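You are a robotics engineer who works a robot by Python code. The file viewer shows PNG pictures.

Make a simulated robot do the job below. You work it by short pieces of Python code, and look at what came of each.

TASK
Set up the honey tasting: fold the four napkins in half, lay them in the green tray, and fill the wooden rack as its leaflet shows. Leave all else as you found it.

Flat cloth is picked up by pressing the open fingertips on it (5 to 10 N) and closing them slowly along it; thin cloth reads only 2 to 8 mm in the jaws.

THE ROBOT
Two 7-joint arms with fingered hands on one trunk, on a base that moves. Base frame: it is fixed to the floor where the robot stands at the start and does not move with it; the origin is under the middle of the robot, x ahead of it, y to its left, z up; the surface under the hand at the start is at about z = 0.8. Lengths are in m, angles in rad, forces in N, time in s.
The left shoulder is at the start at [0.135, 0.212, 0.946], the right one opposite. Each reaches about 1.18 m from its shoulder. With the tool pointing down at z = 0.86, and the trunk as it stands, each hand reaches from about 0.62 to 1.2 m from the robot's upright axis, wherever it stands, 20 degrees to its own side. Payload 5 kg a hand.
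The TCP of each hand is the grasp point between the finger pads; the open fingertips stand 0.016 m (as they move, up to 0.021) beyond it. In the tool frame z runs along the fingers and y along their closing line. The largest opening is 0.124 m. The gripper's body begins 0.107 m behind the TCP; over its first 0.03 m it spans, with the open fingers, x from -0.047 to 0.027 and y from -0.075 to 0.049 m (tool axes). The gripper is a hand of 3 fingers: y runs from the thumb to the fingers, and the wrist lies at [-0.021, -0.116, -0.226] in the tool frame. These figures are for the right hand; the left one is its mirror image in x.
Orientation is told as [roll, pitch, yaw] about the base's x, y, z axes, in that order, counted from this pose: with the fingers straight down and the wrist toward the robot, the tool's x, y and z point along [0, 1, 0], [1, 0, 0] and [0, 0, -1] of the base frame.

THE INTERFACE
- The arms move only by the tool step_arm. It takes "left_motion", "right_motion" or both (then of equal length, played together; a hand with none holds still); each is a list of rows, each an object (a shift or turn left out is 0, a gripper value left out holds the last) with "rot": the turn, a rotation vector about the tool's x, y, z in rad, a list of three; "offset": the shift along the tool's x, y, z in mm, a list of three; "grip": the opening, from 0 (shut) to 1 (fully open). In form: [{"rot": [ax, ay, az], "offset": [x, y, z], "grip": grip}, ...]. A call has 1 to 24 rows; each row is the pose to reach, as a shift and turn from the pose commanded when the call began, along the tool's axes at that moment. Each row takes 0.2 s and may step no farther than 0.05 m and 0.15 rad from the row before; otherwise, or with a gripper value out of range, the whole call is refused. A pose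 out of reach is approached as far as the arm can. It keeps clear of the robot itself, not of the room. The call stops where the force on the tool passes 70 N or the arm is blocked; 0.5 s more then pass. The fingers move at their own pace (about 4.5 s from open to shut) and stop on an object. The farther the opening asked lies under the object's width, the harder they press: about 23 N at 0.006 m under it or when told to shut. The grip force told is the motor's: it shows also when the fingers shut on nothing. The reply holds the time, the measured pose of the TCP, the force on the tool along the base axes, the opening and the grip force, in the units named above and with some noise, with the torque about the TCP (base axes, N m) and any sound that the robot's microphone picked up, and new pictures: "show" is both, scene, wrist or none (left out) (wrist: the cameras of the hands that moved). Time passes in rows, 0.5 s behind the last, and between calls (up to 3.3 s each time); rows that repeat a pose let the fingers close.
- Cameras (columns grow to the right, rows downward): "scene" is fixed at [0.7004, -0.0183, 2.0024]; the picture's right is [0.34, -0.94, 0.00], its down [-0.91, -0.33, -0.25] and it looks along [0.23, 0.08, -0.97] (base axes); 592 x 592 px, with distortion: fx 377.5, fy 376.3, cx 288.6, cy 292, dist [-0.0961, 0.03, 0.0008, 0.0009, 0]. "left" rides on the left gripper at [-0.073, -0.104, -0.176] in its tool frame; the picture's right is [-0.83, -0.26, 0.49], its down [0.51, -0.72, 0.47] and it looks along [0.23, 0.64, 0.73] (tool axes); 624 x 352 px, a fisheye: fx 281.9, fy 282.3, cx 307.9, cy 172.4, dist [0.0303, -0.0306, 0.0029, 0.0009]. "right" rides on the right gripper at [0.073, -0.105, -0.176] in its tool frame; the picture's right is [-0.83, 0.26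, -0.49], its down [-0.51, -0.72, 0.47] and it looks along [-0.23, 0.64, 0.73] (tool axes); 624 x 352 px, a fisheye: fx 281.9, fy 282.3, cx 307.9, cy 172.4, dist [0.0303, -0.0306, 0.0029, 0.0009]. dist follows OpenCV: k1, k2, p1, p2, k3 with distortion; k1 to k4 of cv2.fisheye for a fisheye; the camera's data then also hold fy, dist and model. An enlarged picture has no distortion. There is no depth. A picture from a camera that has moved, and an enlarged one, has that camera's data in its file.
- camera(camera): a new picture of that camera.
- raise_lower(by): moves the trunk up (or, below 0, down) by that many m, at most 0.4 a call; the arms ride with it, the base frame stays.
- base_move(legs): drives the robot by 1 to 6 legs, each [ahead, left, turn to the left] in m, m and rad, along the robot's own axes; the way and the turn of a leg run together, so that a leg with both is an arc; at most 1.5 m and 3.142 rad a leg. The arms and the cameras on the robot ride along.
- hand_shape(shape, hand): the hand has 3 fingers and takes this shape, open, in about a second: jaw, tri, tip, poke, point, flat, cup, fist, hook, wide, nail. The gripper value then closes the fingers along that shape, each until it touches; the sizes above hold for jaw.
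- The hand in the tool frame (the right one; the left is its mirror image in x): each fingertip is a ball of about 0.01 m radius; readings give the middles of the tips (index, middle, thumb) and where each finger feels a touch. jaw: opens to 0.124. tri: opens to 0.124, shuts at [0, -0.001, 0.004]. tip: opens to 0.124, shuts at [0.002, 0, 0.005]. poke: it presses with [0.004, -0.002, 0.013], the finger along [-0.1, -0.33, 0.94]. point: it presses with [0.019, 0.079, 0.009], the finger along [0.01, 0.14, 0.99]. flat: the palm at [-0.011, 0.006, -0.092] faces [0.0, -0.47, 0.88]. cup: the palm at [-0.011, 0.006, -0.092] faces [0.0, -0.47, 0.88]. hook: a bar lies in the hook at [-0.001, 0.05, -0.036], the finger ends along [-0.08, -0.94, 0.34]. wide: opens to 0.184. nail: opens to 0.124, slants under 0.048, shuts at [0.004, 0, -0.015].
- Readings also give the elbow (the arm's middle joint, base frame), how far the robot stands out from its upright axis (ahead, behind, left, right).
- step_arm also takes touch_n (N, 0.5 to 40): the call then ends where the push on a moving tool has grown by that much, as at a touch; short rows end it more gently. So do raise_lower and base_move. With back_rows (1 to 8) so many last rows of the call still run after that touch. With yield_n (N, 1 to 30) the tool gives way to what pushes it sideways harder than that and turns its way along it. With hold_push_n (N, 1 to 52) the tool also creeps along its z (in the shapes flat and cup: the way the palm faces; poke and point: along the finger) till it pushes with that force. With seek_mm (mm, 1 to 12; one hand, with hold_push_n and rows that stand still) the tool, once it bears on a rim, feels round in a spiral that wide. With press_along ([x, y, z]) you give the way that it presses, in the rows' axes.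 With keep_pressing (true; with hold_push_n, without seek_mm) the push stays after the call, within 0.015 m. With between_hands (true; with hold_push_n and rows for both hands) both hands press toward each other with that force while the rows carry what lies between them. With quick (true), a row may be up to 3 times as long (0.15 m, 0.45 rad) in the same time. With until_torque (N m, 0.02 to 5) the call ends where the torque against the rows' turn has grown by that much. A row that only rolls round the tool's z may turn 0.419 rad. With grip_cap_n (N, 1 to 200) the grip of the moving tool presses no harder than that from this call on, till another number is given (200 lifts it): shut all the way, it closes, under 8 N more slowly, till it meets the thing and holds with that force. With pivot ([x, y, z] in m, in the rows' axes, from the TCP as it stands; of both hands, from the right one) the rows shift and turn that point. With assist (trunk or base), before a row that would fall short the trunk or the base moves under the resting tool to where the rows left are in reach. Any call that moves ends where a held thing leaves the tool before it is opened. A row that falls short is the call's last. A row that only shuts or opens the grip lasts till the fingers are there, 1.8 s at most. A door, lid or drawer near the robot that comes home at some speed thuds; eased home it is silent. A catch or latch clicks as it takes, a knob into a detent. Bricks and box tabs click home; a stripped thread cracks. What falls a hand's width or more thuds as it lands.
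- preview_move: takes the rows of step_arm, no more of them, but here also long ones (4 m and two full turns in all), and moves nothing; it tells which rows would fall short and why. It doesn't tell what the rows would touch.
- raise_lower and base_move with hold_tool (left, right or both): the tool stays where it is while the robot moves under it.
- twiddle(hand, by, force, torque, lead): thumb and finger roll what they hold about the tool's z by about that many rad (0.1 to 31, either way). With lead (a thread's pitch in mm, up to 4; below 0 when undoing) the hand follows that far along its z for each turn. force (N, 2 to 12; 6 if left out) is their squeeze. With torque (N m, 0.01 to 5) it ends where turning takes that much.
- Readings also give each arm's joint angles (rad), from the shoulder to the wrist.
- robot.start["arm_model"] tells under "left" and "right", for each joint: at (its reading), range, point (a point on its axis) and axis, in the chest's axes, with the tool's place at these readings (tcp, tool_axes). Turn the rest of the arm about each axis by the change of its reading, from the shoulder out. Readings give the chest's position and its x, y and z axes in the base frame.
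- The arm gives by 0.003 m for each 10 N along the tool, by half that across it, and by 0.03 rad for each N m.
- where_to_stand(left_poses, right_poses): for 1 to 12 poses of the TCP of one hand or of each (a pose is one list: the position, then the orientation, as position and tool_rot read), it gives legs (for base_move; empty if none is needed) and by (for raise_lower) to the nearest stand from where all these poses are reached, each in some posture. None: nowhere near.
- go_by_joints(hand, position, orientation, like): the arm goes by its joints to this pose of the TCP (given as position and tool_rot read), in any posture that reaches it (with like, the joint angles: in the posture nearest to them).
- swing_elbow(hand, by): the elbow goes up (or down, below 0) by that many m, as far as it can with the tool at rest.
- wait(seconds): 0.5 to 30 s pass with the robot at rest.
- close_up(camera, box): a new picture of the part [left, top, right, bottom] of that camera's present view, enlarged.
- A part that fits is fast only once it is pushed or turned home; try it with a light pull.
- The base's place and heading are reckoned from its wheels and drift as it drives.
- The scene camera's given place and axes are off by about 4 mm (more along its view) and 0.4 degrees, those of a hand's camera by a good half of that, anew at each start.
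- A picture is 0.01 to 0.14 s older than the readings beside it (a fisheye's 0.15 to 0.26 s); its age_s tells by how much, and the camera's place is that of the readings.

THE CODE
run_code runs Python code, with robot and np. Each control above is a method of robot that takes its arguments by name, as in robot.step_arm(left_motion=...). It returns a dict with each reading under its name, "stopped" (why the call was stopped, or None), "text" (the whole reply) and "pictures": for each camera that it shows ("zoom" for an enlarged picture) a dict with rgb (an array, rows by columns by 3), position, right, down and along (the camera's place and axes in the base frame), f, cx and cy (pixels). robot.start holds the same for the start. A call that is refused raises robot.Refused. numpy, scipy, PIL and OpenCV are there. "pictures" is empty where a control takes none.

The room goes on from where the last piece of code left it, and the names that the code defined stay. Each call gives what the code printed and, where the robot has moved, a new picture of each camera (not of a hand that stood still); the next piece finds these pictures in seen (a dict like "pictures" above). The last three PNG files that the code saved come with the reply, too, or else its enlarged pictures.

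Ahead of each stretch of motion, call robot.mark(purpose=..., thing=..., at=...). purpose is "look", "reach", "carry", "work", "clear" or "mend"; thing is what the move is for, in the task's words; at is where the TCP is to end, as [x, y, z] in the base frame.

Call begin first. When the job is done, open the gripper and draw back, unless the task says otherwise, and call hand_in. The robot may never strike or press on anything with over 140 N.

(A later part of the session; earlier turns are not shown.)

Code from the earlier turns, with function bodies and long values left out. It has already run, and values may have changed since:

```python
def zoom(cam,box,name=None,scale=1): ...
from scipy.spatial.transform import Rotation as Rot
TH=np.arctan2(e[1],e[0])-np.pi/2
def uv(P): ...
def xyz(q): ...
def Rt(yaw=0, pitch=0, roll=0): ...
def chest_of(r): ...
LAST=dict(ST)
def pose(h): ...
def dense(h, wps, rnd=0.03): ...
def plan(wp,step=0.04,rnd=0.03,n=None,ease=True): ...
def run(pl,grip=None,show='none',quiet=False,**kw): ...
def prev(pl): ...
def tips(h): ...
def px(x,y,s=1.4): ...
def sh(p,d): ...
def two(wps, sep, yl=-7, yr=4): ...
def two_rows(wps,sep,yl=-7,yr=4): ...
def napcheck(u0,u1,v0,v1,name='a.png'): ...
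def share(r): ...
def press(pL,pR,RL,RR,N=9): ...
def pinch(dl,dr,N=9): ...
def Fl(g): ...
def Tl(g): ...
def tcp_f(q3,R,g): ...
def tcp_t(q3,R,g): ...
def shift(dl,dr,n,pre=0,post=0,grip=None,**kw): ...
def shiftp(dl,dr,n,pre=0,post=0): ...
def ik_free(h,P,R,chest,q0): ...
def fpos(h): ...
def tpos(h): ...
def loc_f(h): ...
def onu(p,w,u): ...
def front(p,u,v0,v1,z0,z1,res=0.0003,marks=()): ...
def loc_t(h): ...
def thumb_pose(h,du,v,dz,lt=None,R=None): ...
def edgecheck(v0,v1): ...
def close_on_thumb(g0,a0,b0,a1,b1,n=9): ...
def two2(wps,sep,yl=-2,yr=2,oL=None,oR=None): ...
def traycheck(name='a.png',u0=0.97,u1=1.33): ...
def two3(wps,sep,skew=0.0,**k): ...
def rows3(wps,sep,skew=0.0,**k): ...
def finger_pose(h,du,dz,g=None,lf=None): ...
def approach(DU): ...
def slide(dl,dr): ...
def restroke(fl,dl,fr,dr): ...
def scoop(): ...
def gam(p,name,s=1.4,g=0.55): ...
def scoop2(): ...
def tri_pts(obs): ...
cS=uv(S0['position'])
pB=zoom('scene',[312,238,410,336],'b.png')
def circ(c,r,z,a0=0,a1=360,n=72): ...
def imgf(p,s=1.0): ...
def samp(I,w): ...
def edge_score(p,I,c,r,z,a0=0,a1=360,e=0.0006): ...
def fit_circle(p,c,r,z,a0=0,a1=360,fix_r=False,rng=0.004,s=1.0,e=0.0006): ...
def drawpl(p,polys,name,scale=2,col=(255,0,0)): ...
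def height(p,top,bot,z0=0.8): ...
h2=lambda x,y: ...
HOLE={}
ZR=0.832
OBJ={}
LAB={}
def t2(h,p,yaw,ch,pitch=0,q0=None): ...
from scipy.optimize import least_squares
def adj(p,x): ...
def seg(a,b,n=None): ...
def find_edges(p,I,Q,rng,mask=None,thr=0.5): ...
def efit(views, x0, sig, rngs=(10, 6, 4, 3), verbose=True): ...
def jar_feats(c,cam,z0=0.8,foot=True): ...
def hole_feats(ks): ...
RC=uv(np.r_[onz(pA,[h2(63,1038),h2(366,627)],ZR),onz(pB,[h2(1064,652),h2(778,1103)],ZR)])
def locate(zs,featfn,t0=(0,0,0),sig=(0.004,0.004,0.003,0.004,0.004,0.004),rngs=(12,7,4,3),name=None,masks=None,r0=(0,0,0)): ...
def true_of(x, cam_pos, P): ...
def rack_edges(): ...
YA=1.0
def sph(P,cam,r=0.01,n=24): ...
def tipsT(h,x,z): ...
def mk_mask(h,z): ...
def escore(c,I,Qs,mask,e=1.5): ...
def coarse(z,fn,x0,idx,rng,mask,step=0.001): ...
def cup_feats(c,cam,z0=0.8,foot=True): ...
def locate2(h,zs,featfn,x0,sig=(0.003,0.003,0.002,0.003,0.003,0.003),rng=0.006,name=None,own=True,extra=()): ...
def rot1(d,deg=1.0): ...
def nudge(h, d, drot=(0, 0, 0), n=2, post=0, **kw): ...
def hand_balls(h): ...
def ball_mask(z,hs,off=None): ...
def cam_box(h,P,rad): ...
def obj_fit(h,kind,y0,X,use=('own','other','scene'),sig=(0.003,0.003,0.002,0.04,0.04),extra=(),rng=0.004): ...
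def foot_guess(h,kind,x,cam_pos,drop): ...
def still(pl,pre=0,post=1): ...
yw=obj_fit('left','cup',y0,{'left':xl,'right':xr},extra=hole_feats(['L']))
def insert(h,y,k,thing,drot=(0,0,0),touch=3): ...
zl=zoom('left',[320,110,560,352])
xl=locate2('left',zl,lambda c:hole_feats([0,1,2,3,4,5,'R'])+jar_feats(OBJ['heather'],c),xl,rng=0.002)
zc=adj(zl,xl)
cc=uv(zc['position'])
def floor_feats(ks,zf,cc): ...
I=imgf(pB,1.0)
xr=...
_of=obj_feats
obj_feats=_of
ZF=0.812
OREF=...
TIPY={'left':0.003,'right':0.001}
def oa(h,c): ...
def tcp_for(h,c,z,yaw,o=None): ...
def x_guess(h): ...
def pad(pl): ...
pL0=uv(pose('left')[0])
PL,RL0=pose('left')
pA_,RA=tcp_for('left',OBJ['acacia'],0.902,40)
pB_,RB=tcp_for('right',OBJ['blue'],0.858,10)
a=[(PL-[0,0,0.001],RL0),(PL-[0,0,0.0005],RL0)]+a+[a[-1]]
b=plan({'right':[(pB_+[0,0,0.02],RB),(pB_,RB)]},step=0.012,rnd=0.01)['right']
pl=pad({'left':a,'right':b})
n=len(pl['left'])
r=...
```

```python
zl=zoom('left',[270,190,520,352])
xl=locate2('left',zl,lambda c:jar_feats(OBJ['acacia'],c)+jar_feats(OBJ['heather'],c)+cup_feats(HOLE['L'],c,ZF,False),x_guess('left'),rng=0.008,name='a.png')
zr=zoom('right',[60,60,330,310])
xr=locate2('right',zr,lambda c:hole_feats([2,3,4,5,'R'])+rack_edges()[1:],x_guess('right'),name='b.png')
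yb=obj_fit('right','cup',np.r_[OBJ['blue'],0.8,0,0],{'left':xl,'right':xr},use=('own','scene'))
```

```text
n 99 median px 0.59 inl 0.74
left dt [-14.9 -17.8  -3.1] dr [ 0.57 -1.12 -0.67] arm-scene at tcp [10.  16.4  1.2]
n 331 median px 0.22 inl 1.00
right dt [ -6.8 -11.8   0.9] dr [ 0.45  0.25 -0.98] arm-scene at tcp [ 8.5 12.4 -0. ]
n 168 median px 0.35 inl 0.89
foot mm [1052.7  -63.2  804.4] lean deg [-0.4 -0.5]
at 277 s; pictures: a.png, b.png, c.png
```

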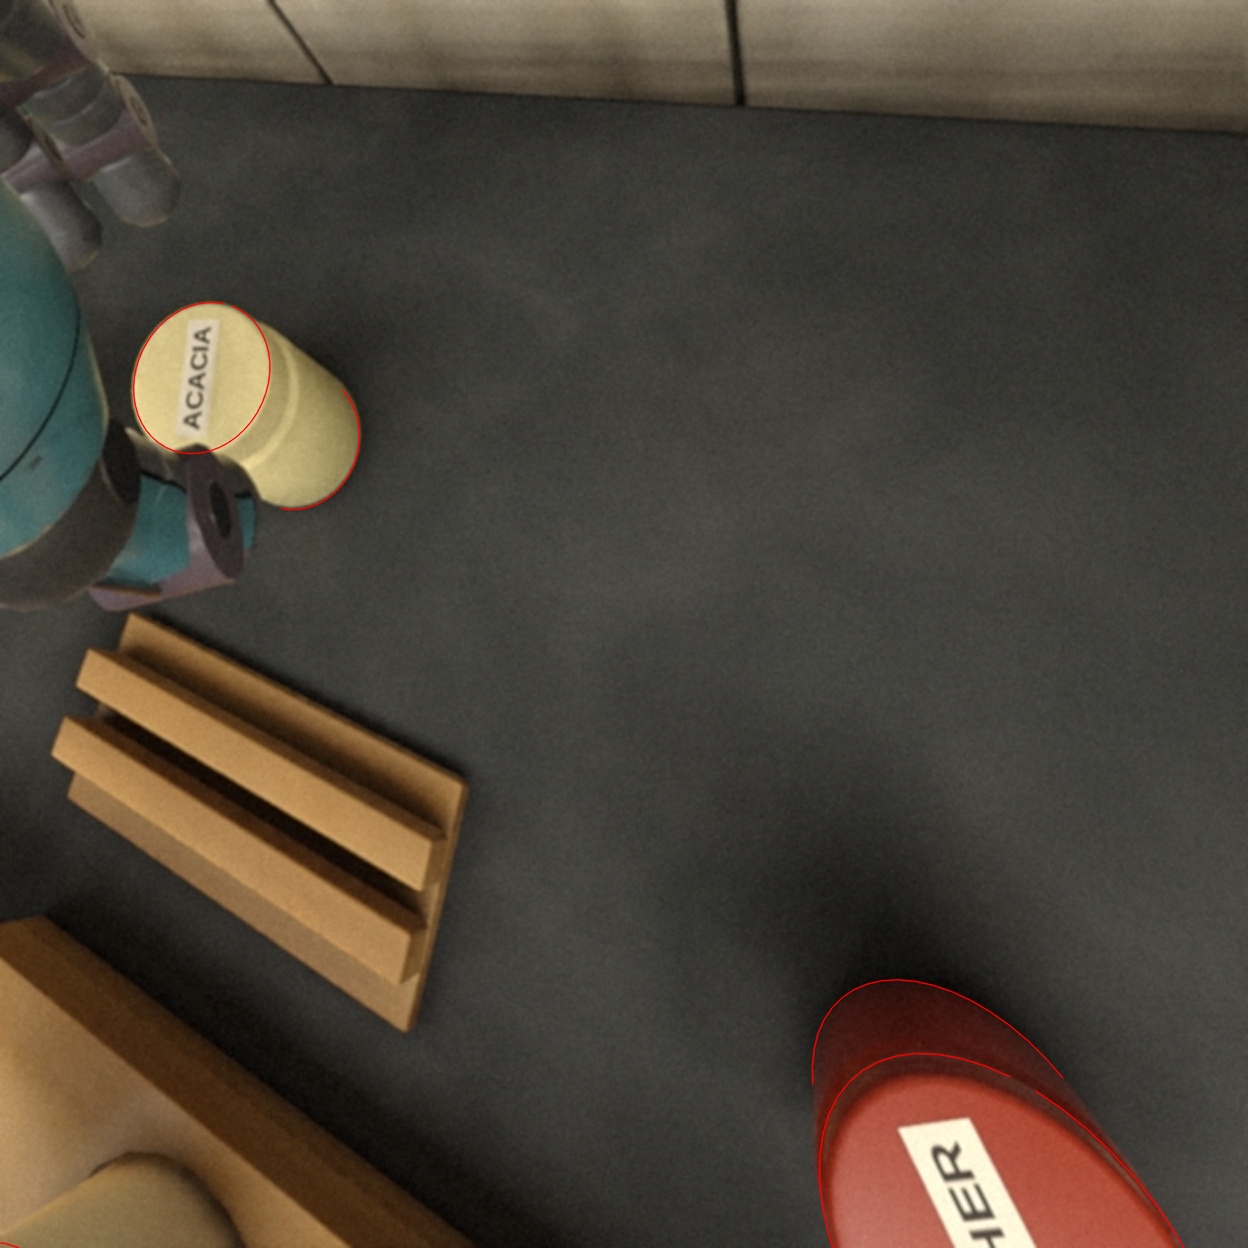

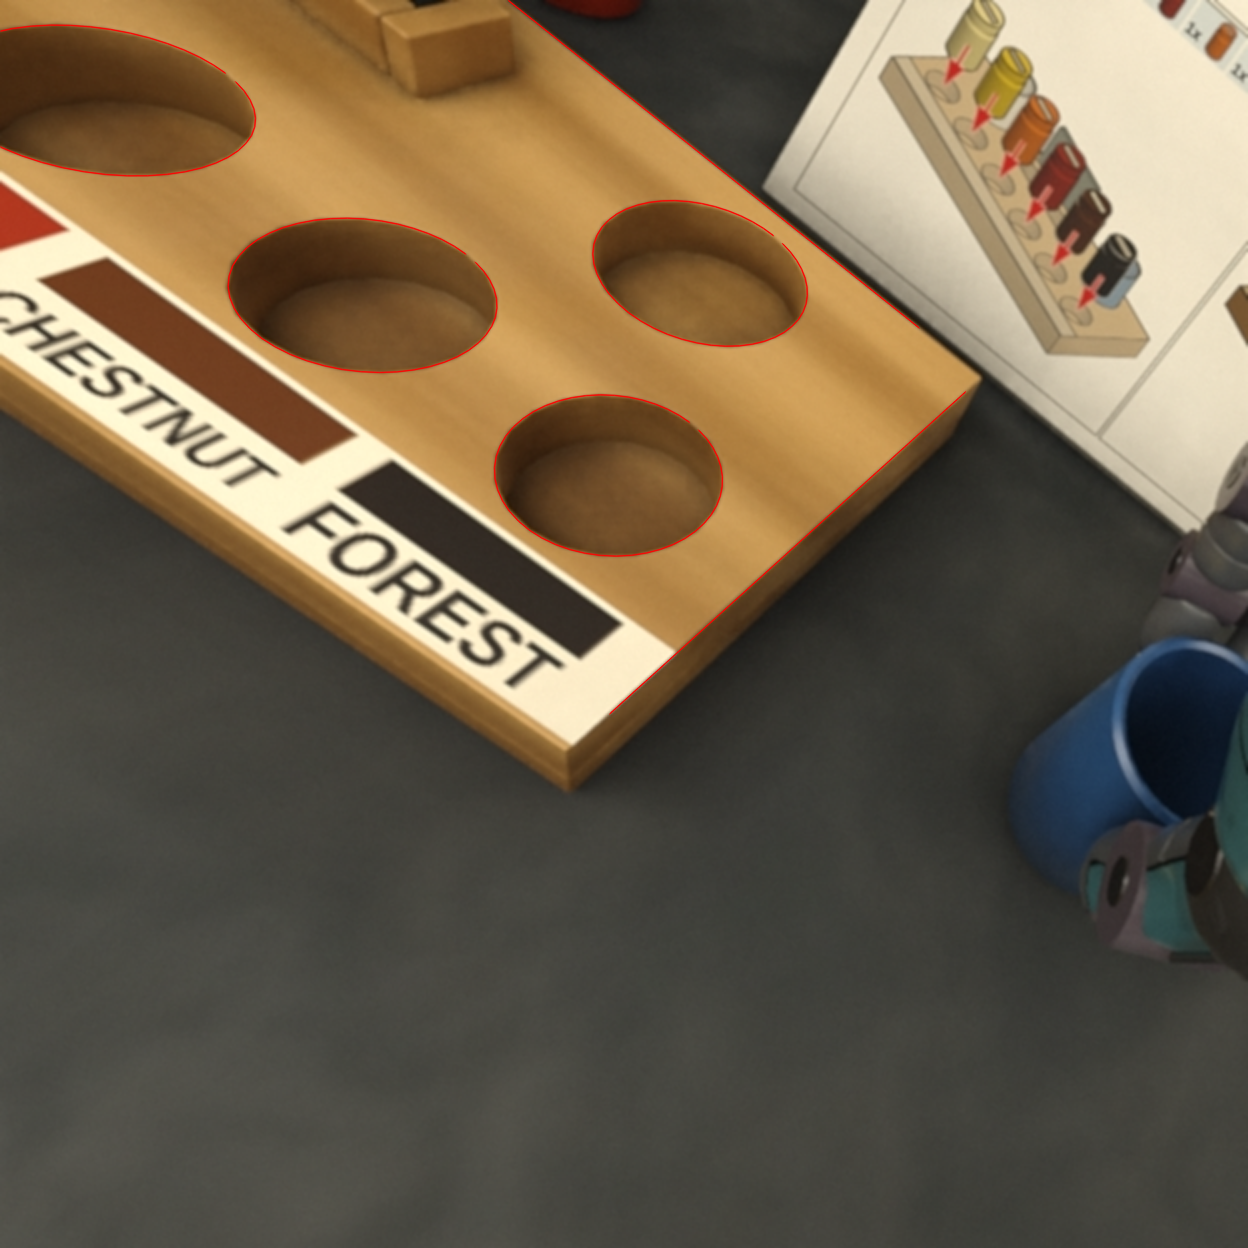

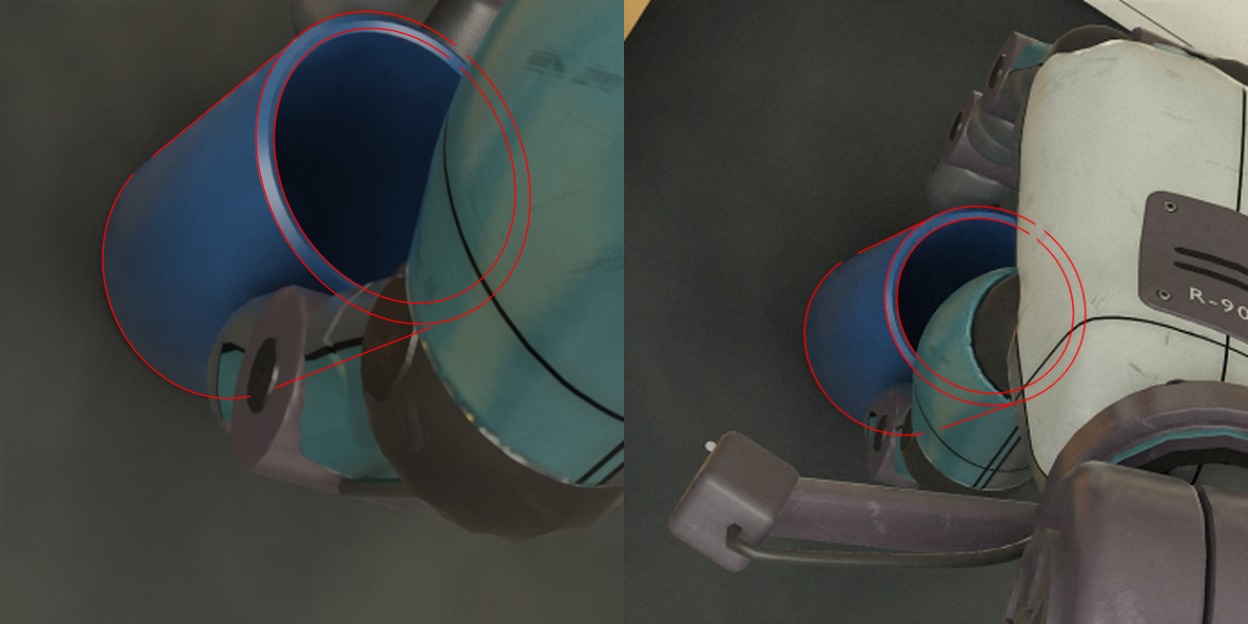

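```python
zl=zoom('left',[270,200,480,352]); zl_b=zoom('left',[300,300,480,352])
fe=lambda c:jar_feats(OBJ['acacia'],c)+jar_feats(OBJ['heather'],c)+[seg(RC[1],RC[1]+[0,-0.12,0]),seg(RC[1]-[0,0,0.032],RC[1]+[0,-0.12,-0.032])]
x0=np.r_[-0.008,-0.0165,-0.001,np.radians([0.2,0.3,-0.5])]
xl=locate2('left',[zl],fe,x0,rng=0.005,name='a.png',sig=(0.004,0.004,0.003,0.002,0.002,0.002))
_of=obj_feats
obj_feats=lambda k,y,c:_of(k,y,c)[1:3]
y=obj_fit('left','cup',np.r_[HOLE['L'][:2],0.814,0,0],{'left':xl,'right':xr},use=('other',),sig=(0.0005,0.0005,0.003,0.001,0.001),rng=0)
obj_feats=_of
```

```text
n 117 median px 0.18 inl 0.89
left dt [ -8.2 -15.9  -1.6] dr [ 0.21  0.53 -0.69] arm-scene at tcp [ 8.3 15.6  1.5]
n 103 median px 0.94 inl 0.51
foot mm [1097.   369.6  815.1] lean deg [-0.  0.]
at 277 s; pictures: a.png, c.png
```

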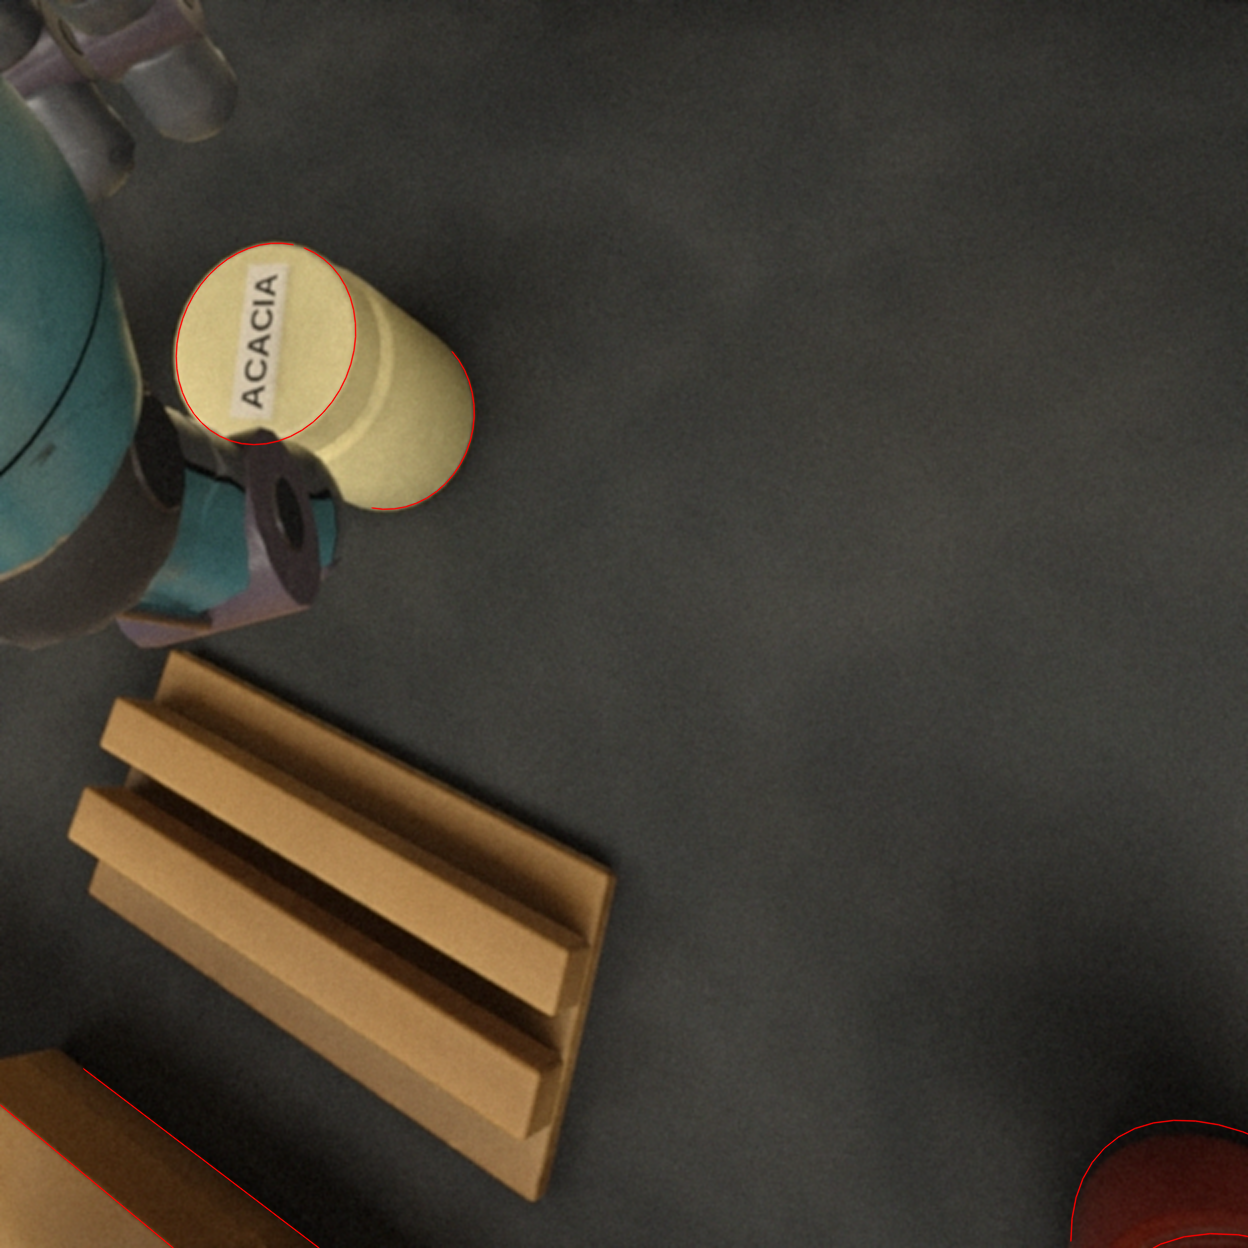

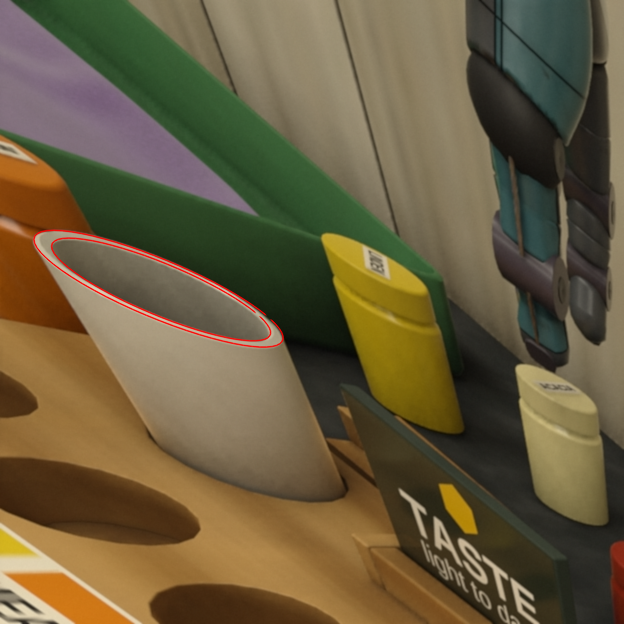

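```python
OREF['left'].append(((1.274,0.409),(0.0083,0.0156,0.0015))); OREF['right'][1]=((1.056,-0.063),(0.0085,0.0124,-0.001))
pA_,RA=tcp_for('left',OBJ['acacia'],0.8595,40)
pR0=uv(pose('right')[0]); pRh=pR0+np.r_[HOLE['R'][:2],0.840]-yb[:3]+[-0.0036,-0.0001,0]
b=plan({'left':[(pA_+[0,0,0.02],RA),(pA_,RA)]},step=0.012,rnd=0.01)['left']
a=plan({'right':[(pR0+[0,0.005,0.055],None),(pRh+[-0.005,-0.025,0.028],Rt(14,0)),(pRh,None)]},step=0.026,rnd=0.02)['right']
a=a+[a[-1]]
pl=pad({'left':b,'right':a}); n=len(pl['left']); print(n,len(b))
r=prev(pl)
if 'every row is in reach' in r['text']:
    robot.mark(purpose='carry',thing='blue cup',at=[float(q) for q in xyz(pRh)])
    r=run(pl,grip={'left':[None]*(len(b)+1)+[0.0]*(n-len(b)-1),'right':None})
    print(LAST['left_fingertips'])
```

```text
13 5
every row is in reach
left fingertips at the last pose, as now bent (base frame): [[1.386, 0.077, 0.856], [1.375, 0.1, 0.856], [1.311, 0.051, 0.857]]
right fingertips at the last pose, as now bent (base frame): [[1.13, -0.16, 0.886], [1.128, -0.183, 0.887], [1.065, -0.167, 0.888]]
t 279.8 stopped None
left uvz [1.2811 0.4204 0.8615] rpy [-0.2 -0.1 40.9] F [0.0, 0.1, 0.6] open 0.0302 gf 8.8 elbow [0.75 0.47 1.09] q [ 1.97 -0.03 -0.88  0.35  0.3  -1.29  1.08]
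right uvz [1.1057 0.1274 0.8918] rpy [ 0.1 -0.2 14. ] F [-0.4, -0.4, -0.3] open 0.0406 gf 11.9 elbow [ 0.65 -0.14  0.95] q [ 1.6   0.54 -0.74  1.5   0.78 -1.39  0.36]
{'left_touch': [[-0.0063, 0.0162, 0.0056], [0.0105, 0.0155, 0.0046], [-0.0003, -0.0225, 0.0044]], 'right_touch': [[0.0066, 0.0221, 0.0047], [-0.0126, 0.021, 0.0048], [-0.0014, -0.0256, 0.0026]], "left joints allow a turn about the tool's z of": [1.222, 0.0], "right joints allow a turn about the tool's z of": [2.618, -1.92]}
[[-0.0077, 0.023, 0.0056], [0.0157, 0.0205, 0.0034], [0.001, -0.0307, 0.0045]]
at 280 s; pictures: scene, right, left
```

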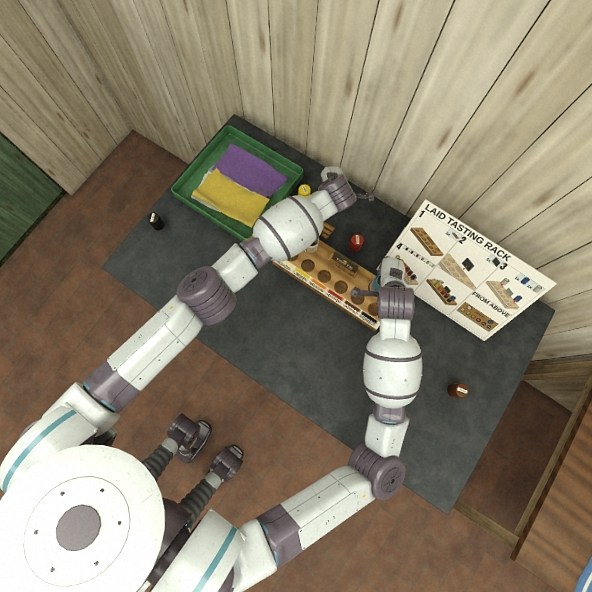

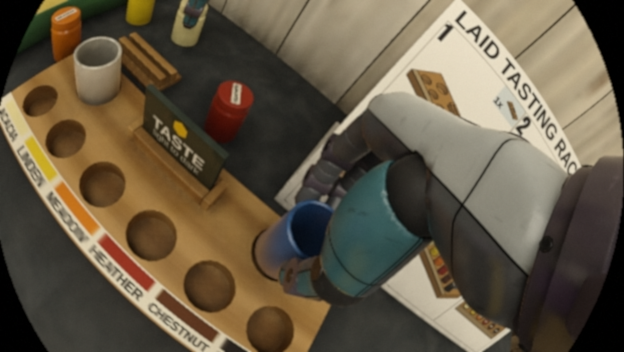

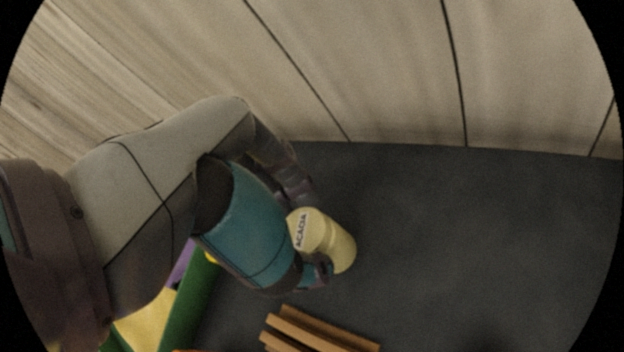

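```python
zr=zoom('right',[90,130,340,352])
xr=locate2('right',zr,lambda c:hole_feats([1,2,3,4,5])+jar_feats(OBJ['heather'],c)+[seg(RC[2]+[-0.06,0,0],RC[3]),seg(RC[1]+[0,-0.26,0],RC[1]+[0,-0.29,0])],x_guess('right'),name='a.png')
y0=foot_guess('right','cup',xr,zr['position'],0.054)
yb=obj_fit('right','cup',y0,{'left':xl,'right':xr},use=('own','scene'),extra=hole_feats(['R']))
print('to go mm',np.round((np.r_[HOLE['R'][:2],ZR]-yb[:3])*1000,1))
z=zoom('right',[130,0,240,70],'b.png',1.5)
```

```text
n 306 median px 0.36 inl 0.93
right dt [ -3.  -11.3   0.8] dr [ 0.37  0.42 -1.16] arm-scene at tcp [ 5.3 12.6  0.4]
n 155 median px 0.29 inl 0.85
foot mm [1097.9  112.7  837.8] lean deg [-0.2 -0.2]
to go mm [-0.1  1.  -5.8]
at 280 s; pictures: a.png, c.png, b.png
```

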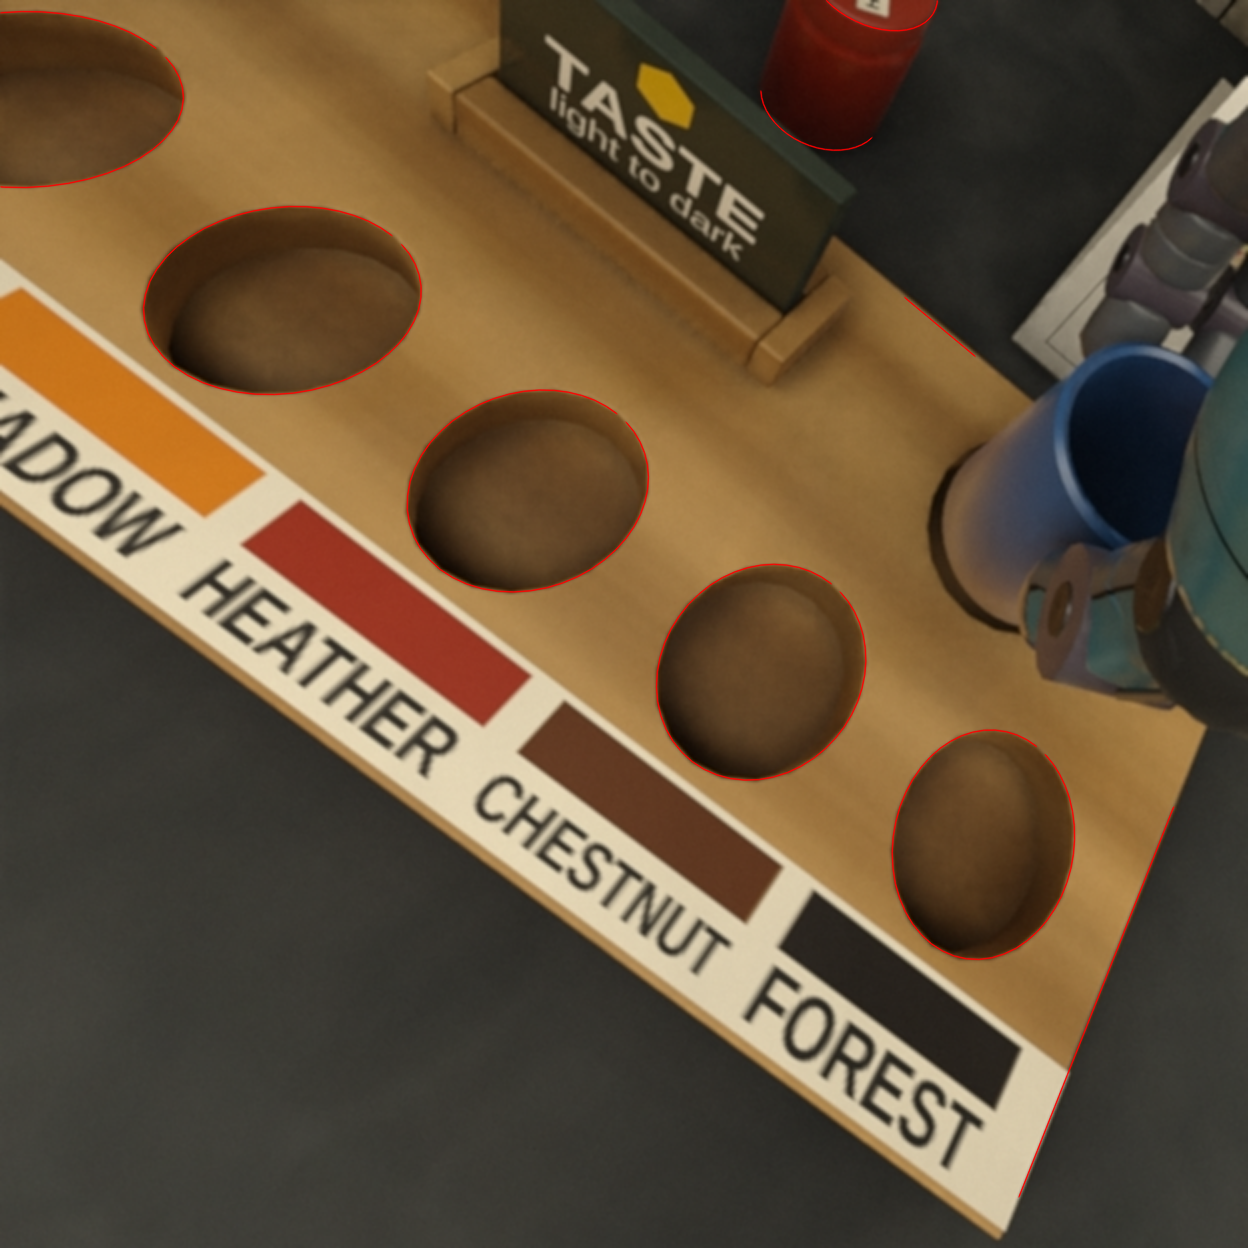

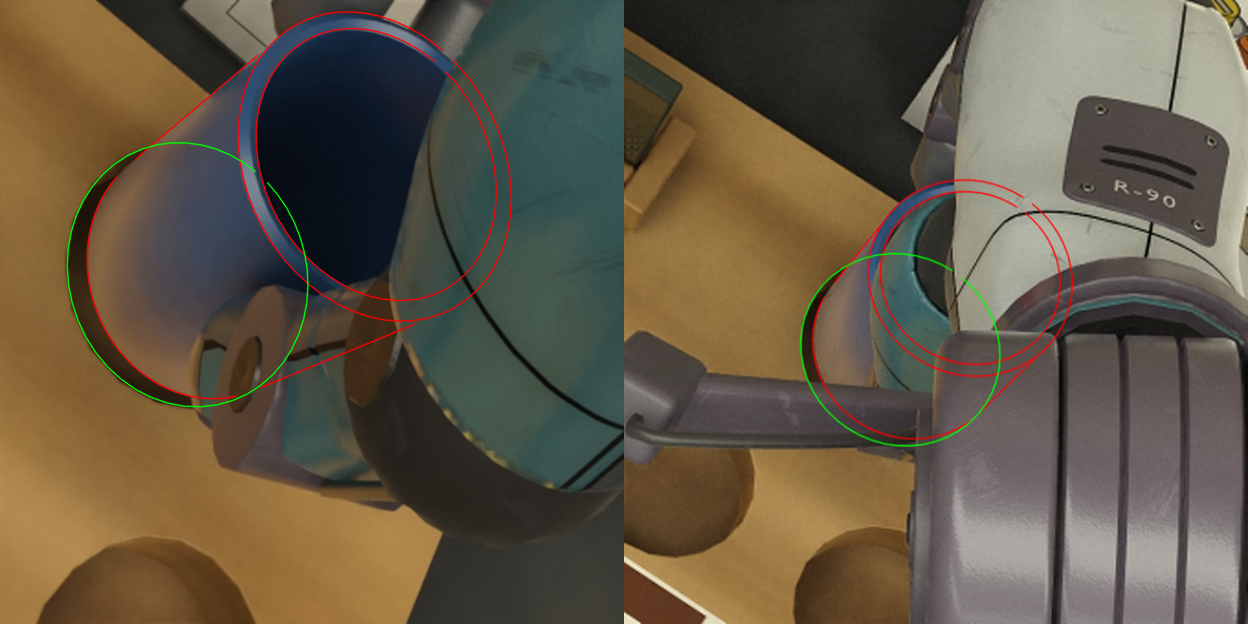

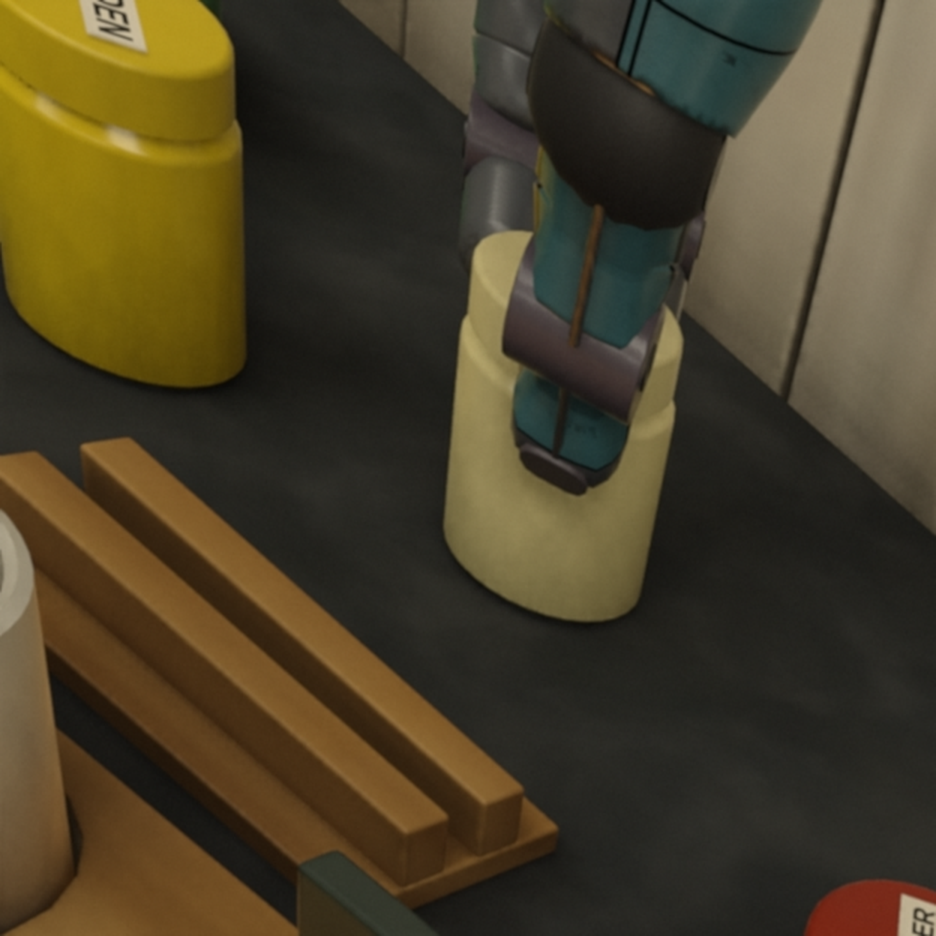

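```python
def insert(h,y,k,thing,drot=(0,0,0),touch=3):
    P,R=pose(h); d=np.r_[HOLE[k][:2]-y[:2],0]; need=y[2]-0.814; n=int(np.ceil((need+0.006)/0.005))
    R2=Rot.from_rotvec(xyz(np.radians(drot))).as_matrix()@R
    robot.mark(purpose='carry',thing=thing,at=[float(a) for a in P+xyz(d)-[0,0,need]])
    zs=[0.001]+list(0.001+0.005*(np.arange(n)+1)-0.002)
    r=run({h:[(P+xyz(d)-[0,0,a],R2) for a in zs]},touch_n=touch)
    print('sank %.1f of %.1f mm'%((P[2]-pose(h)[0][2])*1000,need*1000)); return r
r=insert('right',yb,'R','blue cup')
z=zoom('right',[220,170,350,300],'a.png',1.3)
```

```text
t 281.9 stopped stopped in row 7 (right hand): the force on the tool changed by as much as was asked; the commanded pose now lies on the row's line, as far along as the tool got
right uvz [1.1064 0.1285 0.8674] rpy [ 0.1 -0.2 14. ] F [0.1, -0.3, 0.8] open 0.0409 gf 12.5 elbow [ 0.64 -0.14  0.94] q [ 1.57  0.55 -0.76  1.49  0.77 -1.35  0.36]
{'left_touch': [[-0.0052, 0.017, 0.0068], [0.0115, 0.0149, 0.0048], [0.0, -0.0216, 0.0039]], 'right_touch': [[0.0069, 0.0224, 0.0052], [-0.0123, 0.0212, 0.0048], [-0.0004, -0.0259, 0.0028]], "right joints allow a turn about the tool's z of": [2.618, -1.92], 'stopped in row 7 (right hand)': "the force on the tool changed by as much as was asked; the commanded pose now lies on the row's line, as far along as the tool got"}
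sank 24.4 of 23.8 mm
at 282 s; pictures: scene, right, a.png
```

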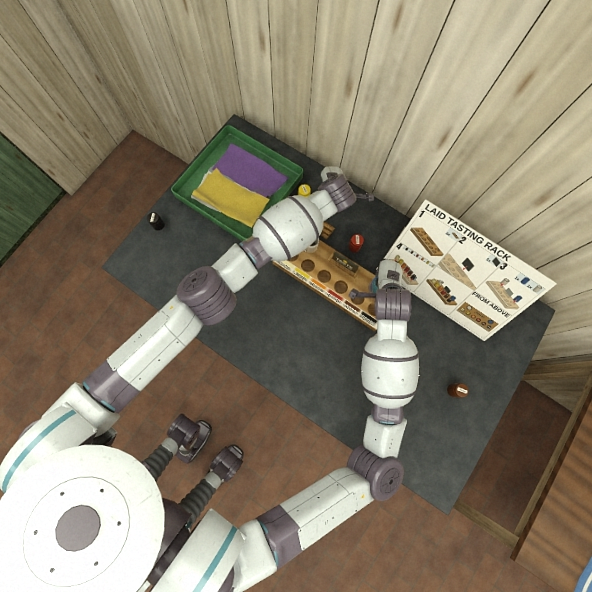

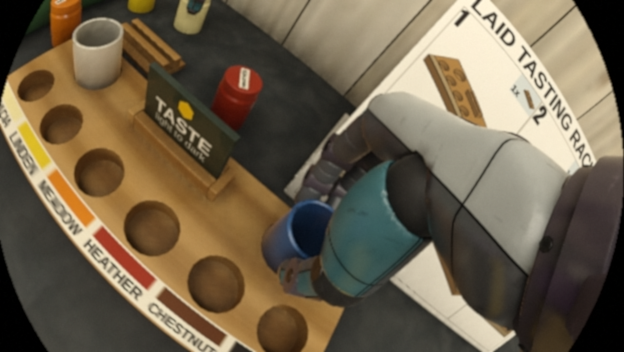

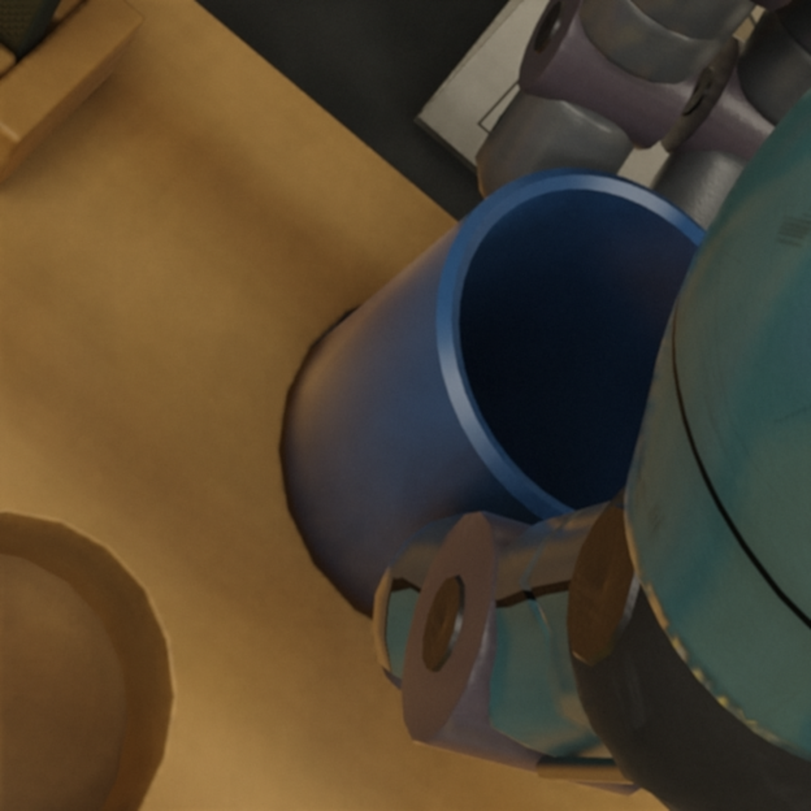

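```python
ch=chest_of(LAST)
def show2(h,nm,p,yaw,zs):
    o=[t2(h,[p[0]+0.005,p[1]+0.013,z],yaw+1,ch) for z in zs]
    print('%5s %9s yaw %4d'%(h,nm,yaw),' | '.join('e%.3f m%.2f q%s el%s'%(a[1],a[2],np.round(a[0],1),np.round(a[3],2)) for a in o))
for yaw in(70,78,85): show2('right','heather',OBJ['heather'],yaw,(0.86,0.96)); show2('right','3',HOLE[3],yaw-126,(0.87,0.96))
for yaw in(-60,-75,-90): show2('right','chestnut',OBJ['chestnut'],yaw,(0.86,0.92)); show2('right','4',HOLE[4],yaw+166.5,(0.87,0.94))
for yaw in(-62,-50,-40,-28): show2('left','forest',OBJ['forest'],yaw,(0.86,0.92)); show2('left','5',HOLE[5],yaw+62,(0.87,0.94))
```

```text
right   heather yaw   70 e0.000 m0.46 q[ 1.9  0.1 -0.5  0.5  1.1 -1.4 -1. ] el[0.74 0.08 1.04] | e0.000 m0.46 q[ 2.   0.1 -0.5  0.5  1.1 -1.5 -1. ] el[0.75 0.07 1.09]
right         3 yaw  -56 e0.000 m0.00 q[ 1.8  0.4 -1.2  1.5  0.6 -2.   1.8] el[ 0.71 -0.06  1.01] | e0.000 m0.00 q[ 2.   0.4 -1.3  1.5  0.8 -2.   1.9] el[ 0.73 -0.07  1.11]
right   heather yaw   78 e0.001 m0.22 q[ 2.  -0.  -0.4  0.3  1.  -1.4 -1.3] el[0.75 0.11 1.1 ] | e0.001 m0.25 q[ 2.1 -0.  -0.4  0.3  1.1 -1.5 -1.2] el[0.75 0.1  1.14]
right         3 yaw  -48 e0.000 m0.00 q[ 1.7  0.3 -1.   1.6  0.4 -2.   1.5] el[ 0.69 -0.05  0.96] | e0.000 m0.00 q[ 1.9  0.4 -1.2  1.6  0.7 -2.   1.7] el[ 0.72 -0.07  1.07]
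right   heather yaw   85 e0.009 m0.13 q[ 2.  -0.  -0.4  0.2  1.1 -1.5 -1.4] el[0.75 0.12 1.11] | e0.008 m0.14 q[ 2.1 -0.  -0.4  0.2  1.  -1.5 -1.4] el[0.75 0.12 1.17]
right         3 yaw  -41 e0.000 m0.02 q[ 1.6  0.3 -0.8  1.6  0.2 -2.   1.3] el[ 0.68 -0.03  0.91] | e0.000 m0.00 q[ 1.8  0.4 -1.   1.6  0.6 -2.   1.5] el[ 0.71 -0.07  1.02]
right  chestnut yaw  -60 e0.000 m0.25 q[ 1.3  0.9 -0.5  1.7  0.5 -1.8  1.2] el[ 0.49 -0.29  0.95] | e0.000 m0.17 q[ 1.4  1.  -0.5  1.7  0.5 -1.8  1.2] el[ 0.51 -0.29  0.97]
right         4 yaw  106 e0.000 m0.12 q[ 1.6  0.3 -0.5  1.1  1.4 -1.9 -1.3] el[ 0.69 -0.05  0.95] | e0.000 m0.05 q[ 1.7  0.3 -0.5  1.1  1.4 -2.  -1.3] el[ 0.7  -0.05  0.98]
right  chestnut yaw  -75 e0.000 m0.08 q[ 1.3  0.9 -0.5  1.6  0.4 -1.9  1.4] el[ 0.52 -0.27  0.94] | e0.000 m0.01 q[ 1.4  0.9 -0.5  1.6  0.4 -2.   1.4] el[ 0.54 -0.27  0.96]
right         4 yaw   91 e0.000 m0.26 q[ 1.6  0.4 -0.5  1.2  1.3 -1.7 -1.1] el[ 0.67 -0.07  0.93] | e0.000 m0.18 q[ 1.7  0.4 -0.5  1.2  1.4 -1.8 -1. ] el[ 0.69 -0.07  0.96]
right  chestnut yaw  -90 e0.000 m0.00 q[ 1.5  0.9 -0.8  1.5  0.5 -2.   1.7] el[ 0.54 -0.28  0.99] | e0.000 m0.00 q[ 1.8  1.  -1.   1.5  0.7 -2.   1.8] el[ 0.55 -0.3   1.06]
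right         4 yaw   76 e0.000 m0.40 q[ 1.5  0.4 -0.5  1.3  1.3 -1.6 -0.8] el[ 0.65 -0.1   0.92] | e0.000 m0.32 q[ 1.6  0.4 -0.5  1.4  1.3 -1.7 -0.7] el[ 0.67 -0.1   0.95]
 left    forest yaw  -62 e0.000 m0.24 q[ 1.1  0.9  0.1  1.5  1.4 -1.8 -1. ] el[0.45 0.88 0.9 ] | e0.000 m0.16 q[ 1.2  0.9  0.1  1.5  1.4 -1.8 -1. ] el[0.46 0.89 0.92]
 left         5 yaw    0 e0.000 m0.38 q[ 1.7 -0.  -1.   1.4  0.3 -1.6  1. ] el[0.71 0.47 0.94] | e0.000 m0.30 q[ 1.7 -0.  -1.   1.4  0.4 -1.7  1. ] el[0.72 0.46 0.98]
 left    forest yaw  -50 e0.000 m0.33 q[ 1.   0.9  0.2  1.5  1.4 -1.7 -0.8] el[0.43 0.88 0.89] | e0.000 m0.25 q[ 1.1  0.9  0.1  1.5  1.4 -1.8 -0.8] el[0.45 0.89 0.91]
 left         5 yaw   12 e0.000 m0.27 q[ 1.7 -0.1 -1.   1.3  0.3 -1.7  1.1] el[0.71 0.45 0.95] | e0.000 m0.20 q[ 1.8 -0.1 -1.   1.3  0.3 -1.8  1.1] el[0.72 0.44 0.99]
 left    forest yaw  -40 e0.000 m0.40 q[ 0.9  0.9  0.2  1.6  1.3 -1.6 -0.7] el[0.41 0.88 0.88] | e0.000 m0.32 q[ 1.   0.9  0.2  1.6  1.3 -1.7 -0.6] el[0.43 0.89 0.91]
 left         5 yaw   22 e0.000 m0.19 q[ 1.7 -0.1 -1.   1.3  0.2 -1.8  1.3] el[0.7  0.43 0.95] | e0.000 m0.12 q[ 1.8 -0.1 -1.   1.3  0.3 -1.9  1.2] el[0.72 0.42 0.99]
 left    forest yaw  -28 e0.000 m0.47 q[ 0.9  0.9  0.2  1.7  1.2 -1.5 -0.5] el[0.39 0.89 0.88] | e0.000 m0.38 q[ 1.   0.9  0.2  1.7  1.2 -1.6 -0.4] el[0.41 0.89 0.9 ]
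 left         5 yaw   34 e0.000 m0.10 q[ 1.7 -0.2 -1.   1.2  0.2 -1.9  1.4] el[0.7  0.4  0.96] | e0.000 m0.02 q[ 1.8 -0.2 -0.9  1.2  0.2 -2.   1.4] el[0.72 0.4  1.  ]
at 282 s; pictures: none, as the robot has not moved
```

```python
TIPY={'left':0.002,'right':-0.001}
MY={'left':0.0035,'right':0.0}
OREF={'left':[((1.097,0.37),-20,(0.009,0.008,0.002)),((1.274,0.409),40,(0.0083,0.0156,0.0015)),((0.97,0.565),-20,(0.0063,0.0066,0.0015))],
      'right':[((1.10,0.243),1,(0.0023,0.012,-0.001)),((1.056,-0.063),10,(0.0085,0.0124,-0.0005)),((1.098,0.114),13,(0.0053,0.0126,0.0))]}
def ydir(yaw): return np.array([np.cos(np.radians(yaw)),np.sin(np.radians(yaw)),0])
def oa(h,c,yaw=None):
    if yaw is None: yaw=np.degrees(LAST[h+'_tool_rot'][2]-TH)-YA
    ref,y0,o=min(OREF[h],key=lambda a:np.hypot(a[0][0]-c[0],a[0][1]-c[1])+abs(a[1]-yaw)*0.002)
    k=np.radians({'left':0.8,'right':1.1}[h]); return np.array(o)+k*np.array([-(c[1]-ref[1]),c[0]-ref[0],0])+MY[h]*(ydir(yaw)-ydir(y0))
def tcp_for(h,c,z,yaw,o=None):
    R=Rt(yaw+YA,0); loc=np.array([0.003 if h=='left' else -0.002,TIPY[h],0])
    return np.r_[c[0],c[1],z]+(oa(h,c,yaw) if o is None else o)-uv(R@loc),R
def in_hand(h,rr=0.0275):
    t=np.array(LAST[h+'_fingertips']); c=least_squares(lambda c:np.linalg.norm(t[:,:2]-c,axis=1)-rr,[0,0]).x
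    return c+({'left':np.array([0.002,0.0043]),'right':np.array([0,0.0005])}[h])
def hover_for(h,k,yaw,drop,zf=0.8395):
    R=Rt(yaw+YA,0); c=in_hand(h); return np.r_[HOLE[k][:2],zf+drop]+oa(h,HOLE[k],yaw)-uv(R@np.r_[c,0]),R
print(in_hand('left'))
pL0=uv(pose('left')[0]); pR0=uv(pose('right')[0]); PR,RR0=pose('right')
DROP={'left':0.058}
pH0,RH0=hover_for('left',0,40+LAB['acacia'],DROP['left'])
pC_,RCh=tcp_for('right',OBJ['chestnut'],0.905,8)
pl=plan({'left':[(pL0+[-0.003,0,0.05],None),(pL0+[-0.05,0.005,0.098],Rt(20,0)),(pH0+[0.012,0.012,0.066],Rt(-56,0)),(pH0+[0,0,0.03],RH0),(pH0,RH0)],
         'right':[(pR0+[0,0,0.045],None),(pR0+[-0.02,-0.07,0.062],None),(pC_+[0.01,0.04,0.025],RCh),(pC_,RCh)]},step=0.034,rnd=0.02)
pl['left']=pl['left']+[pl['left'][-1]]*1; pl['right']=[(PR-[0,0,0.0005],RR0)]+pl['right']
pl['left']=[(pose('left')[0]+[0,0,0.003],pose('left')[1])]+pl['left']; pl['right']=[pl['right'][0]]+pl['right']
print(len(pl['left']),len(pl['right'])); r=prev(pl)
if 'every row is in reach' in r['text']:
    robot.mark(purpose='carry',thing='acacia jar',at=[float(q) for q in xyz(pH0)])
    r=run(pl,grip={'left':None,'right':0.47})
```

```text
[0.0034 0.0012]
27 27
every row is in reach
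left fingertips at the last pose, as now bent (base frame): [[1.104, 0.095, 0.894], [1.127, 0.102, 0.895], [1.102, 0.149, 0.895]]
right fingertips at the last pose, as now bent (base frame): [[0.907, -0.496, 0.9], [0.904, -0.521, 0.9], [0.845, -0.498, 0.902]]
t 288.2 stopped None
left uvz [1.0372 0.4065 0.8987] rpy [ -0.4  -0.2 -63.2] F [-0.1, 0.1, -0.9] open 0.0293 gf 12.2 elbow [0.65 0.72 0.95] q [ 1.59  0.51 -0.69  1.47  1.28 -1.45 -0.45]
right uvz [ 0.9808 -0.254   0.9055] rpy [-0.1  0.2  9.1] F [-0.1, -0.4, 0.3] open 0.058 gf 0.0 elbow [ 0.45 -0.34  1.  ] q [ 1.3   1.11 -0.43  1.56  1.19 -1.25  0.02]
{'left_touch': [[-0.0067, 0.0151, 0.0058], [0.0116, 0.0139, 0.0048], [-0.0004, -0.0219, 0.0043]], "left joints allow a turn about the tool's z of": [2.443, -3.316], "right joints allow a turn about the tool's z of": [3.142, -2.793]}
at 288 s; pictures: scene, right, left
```

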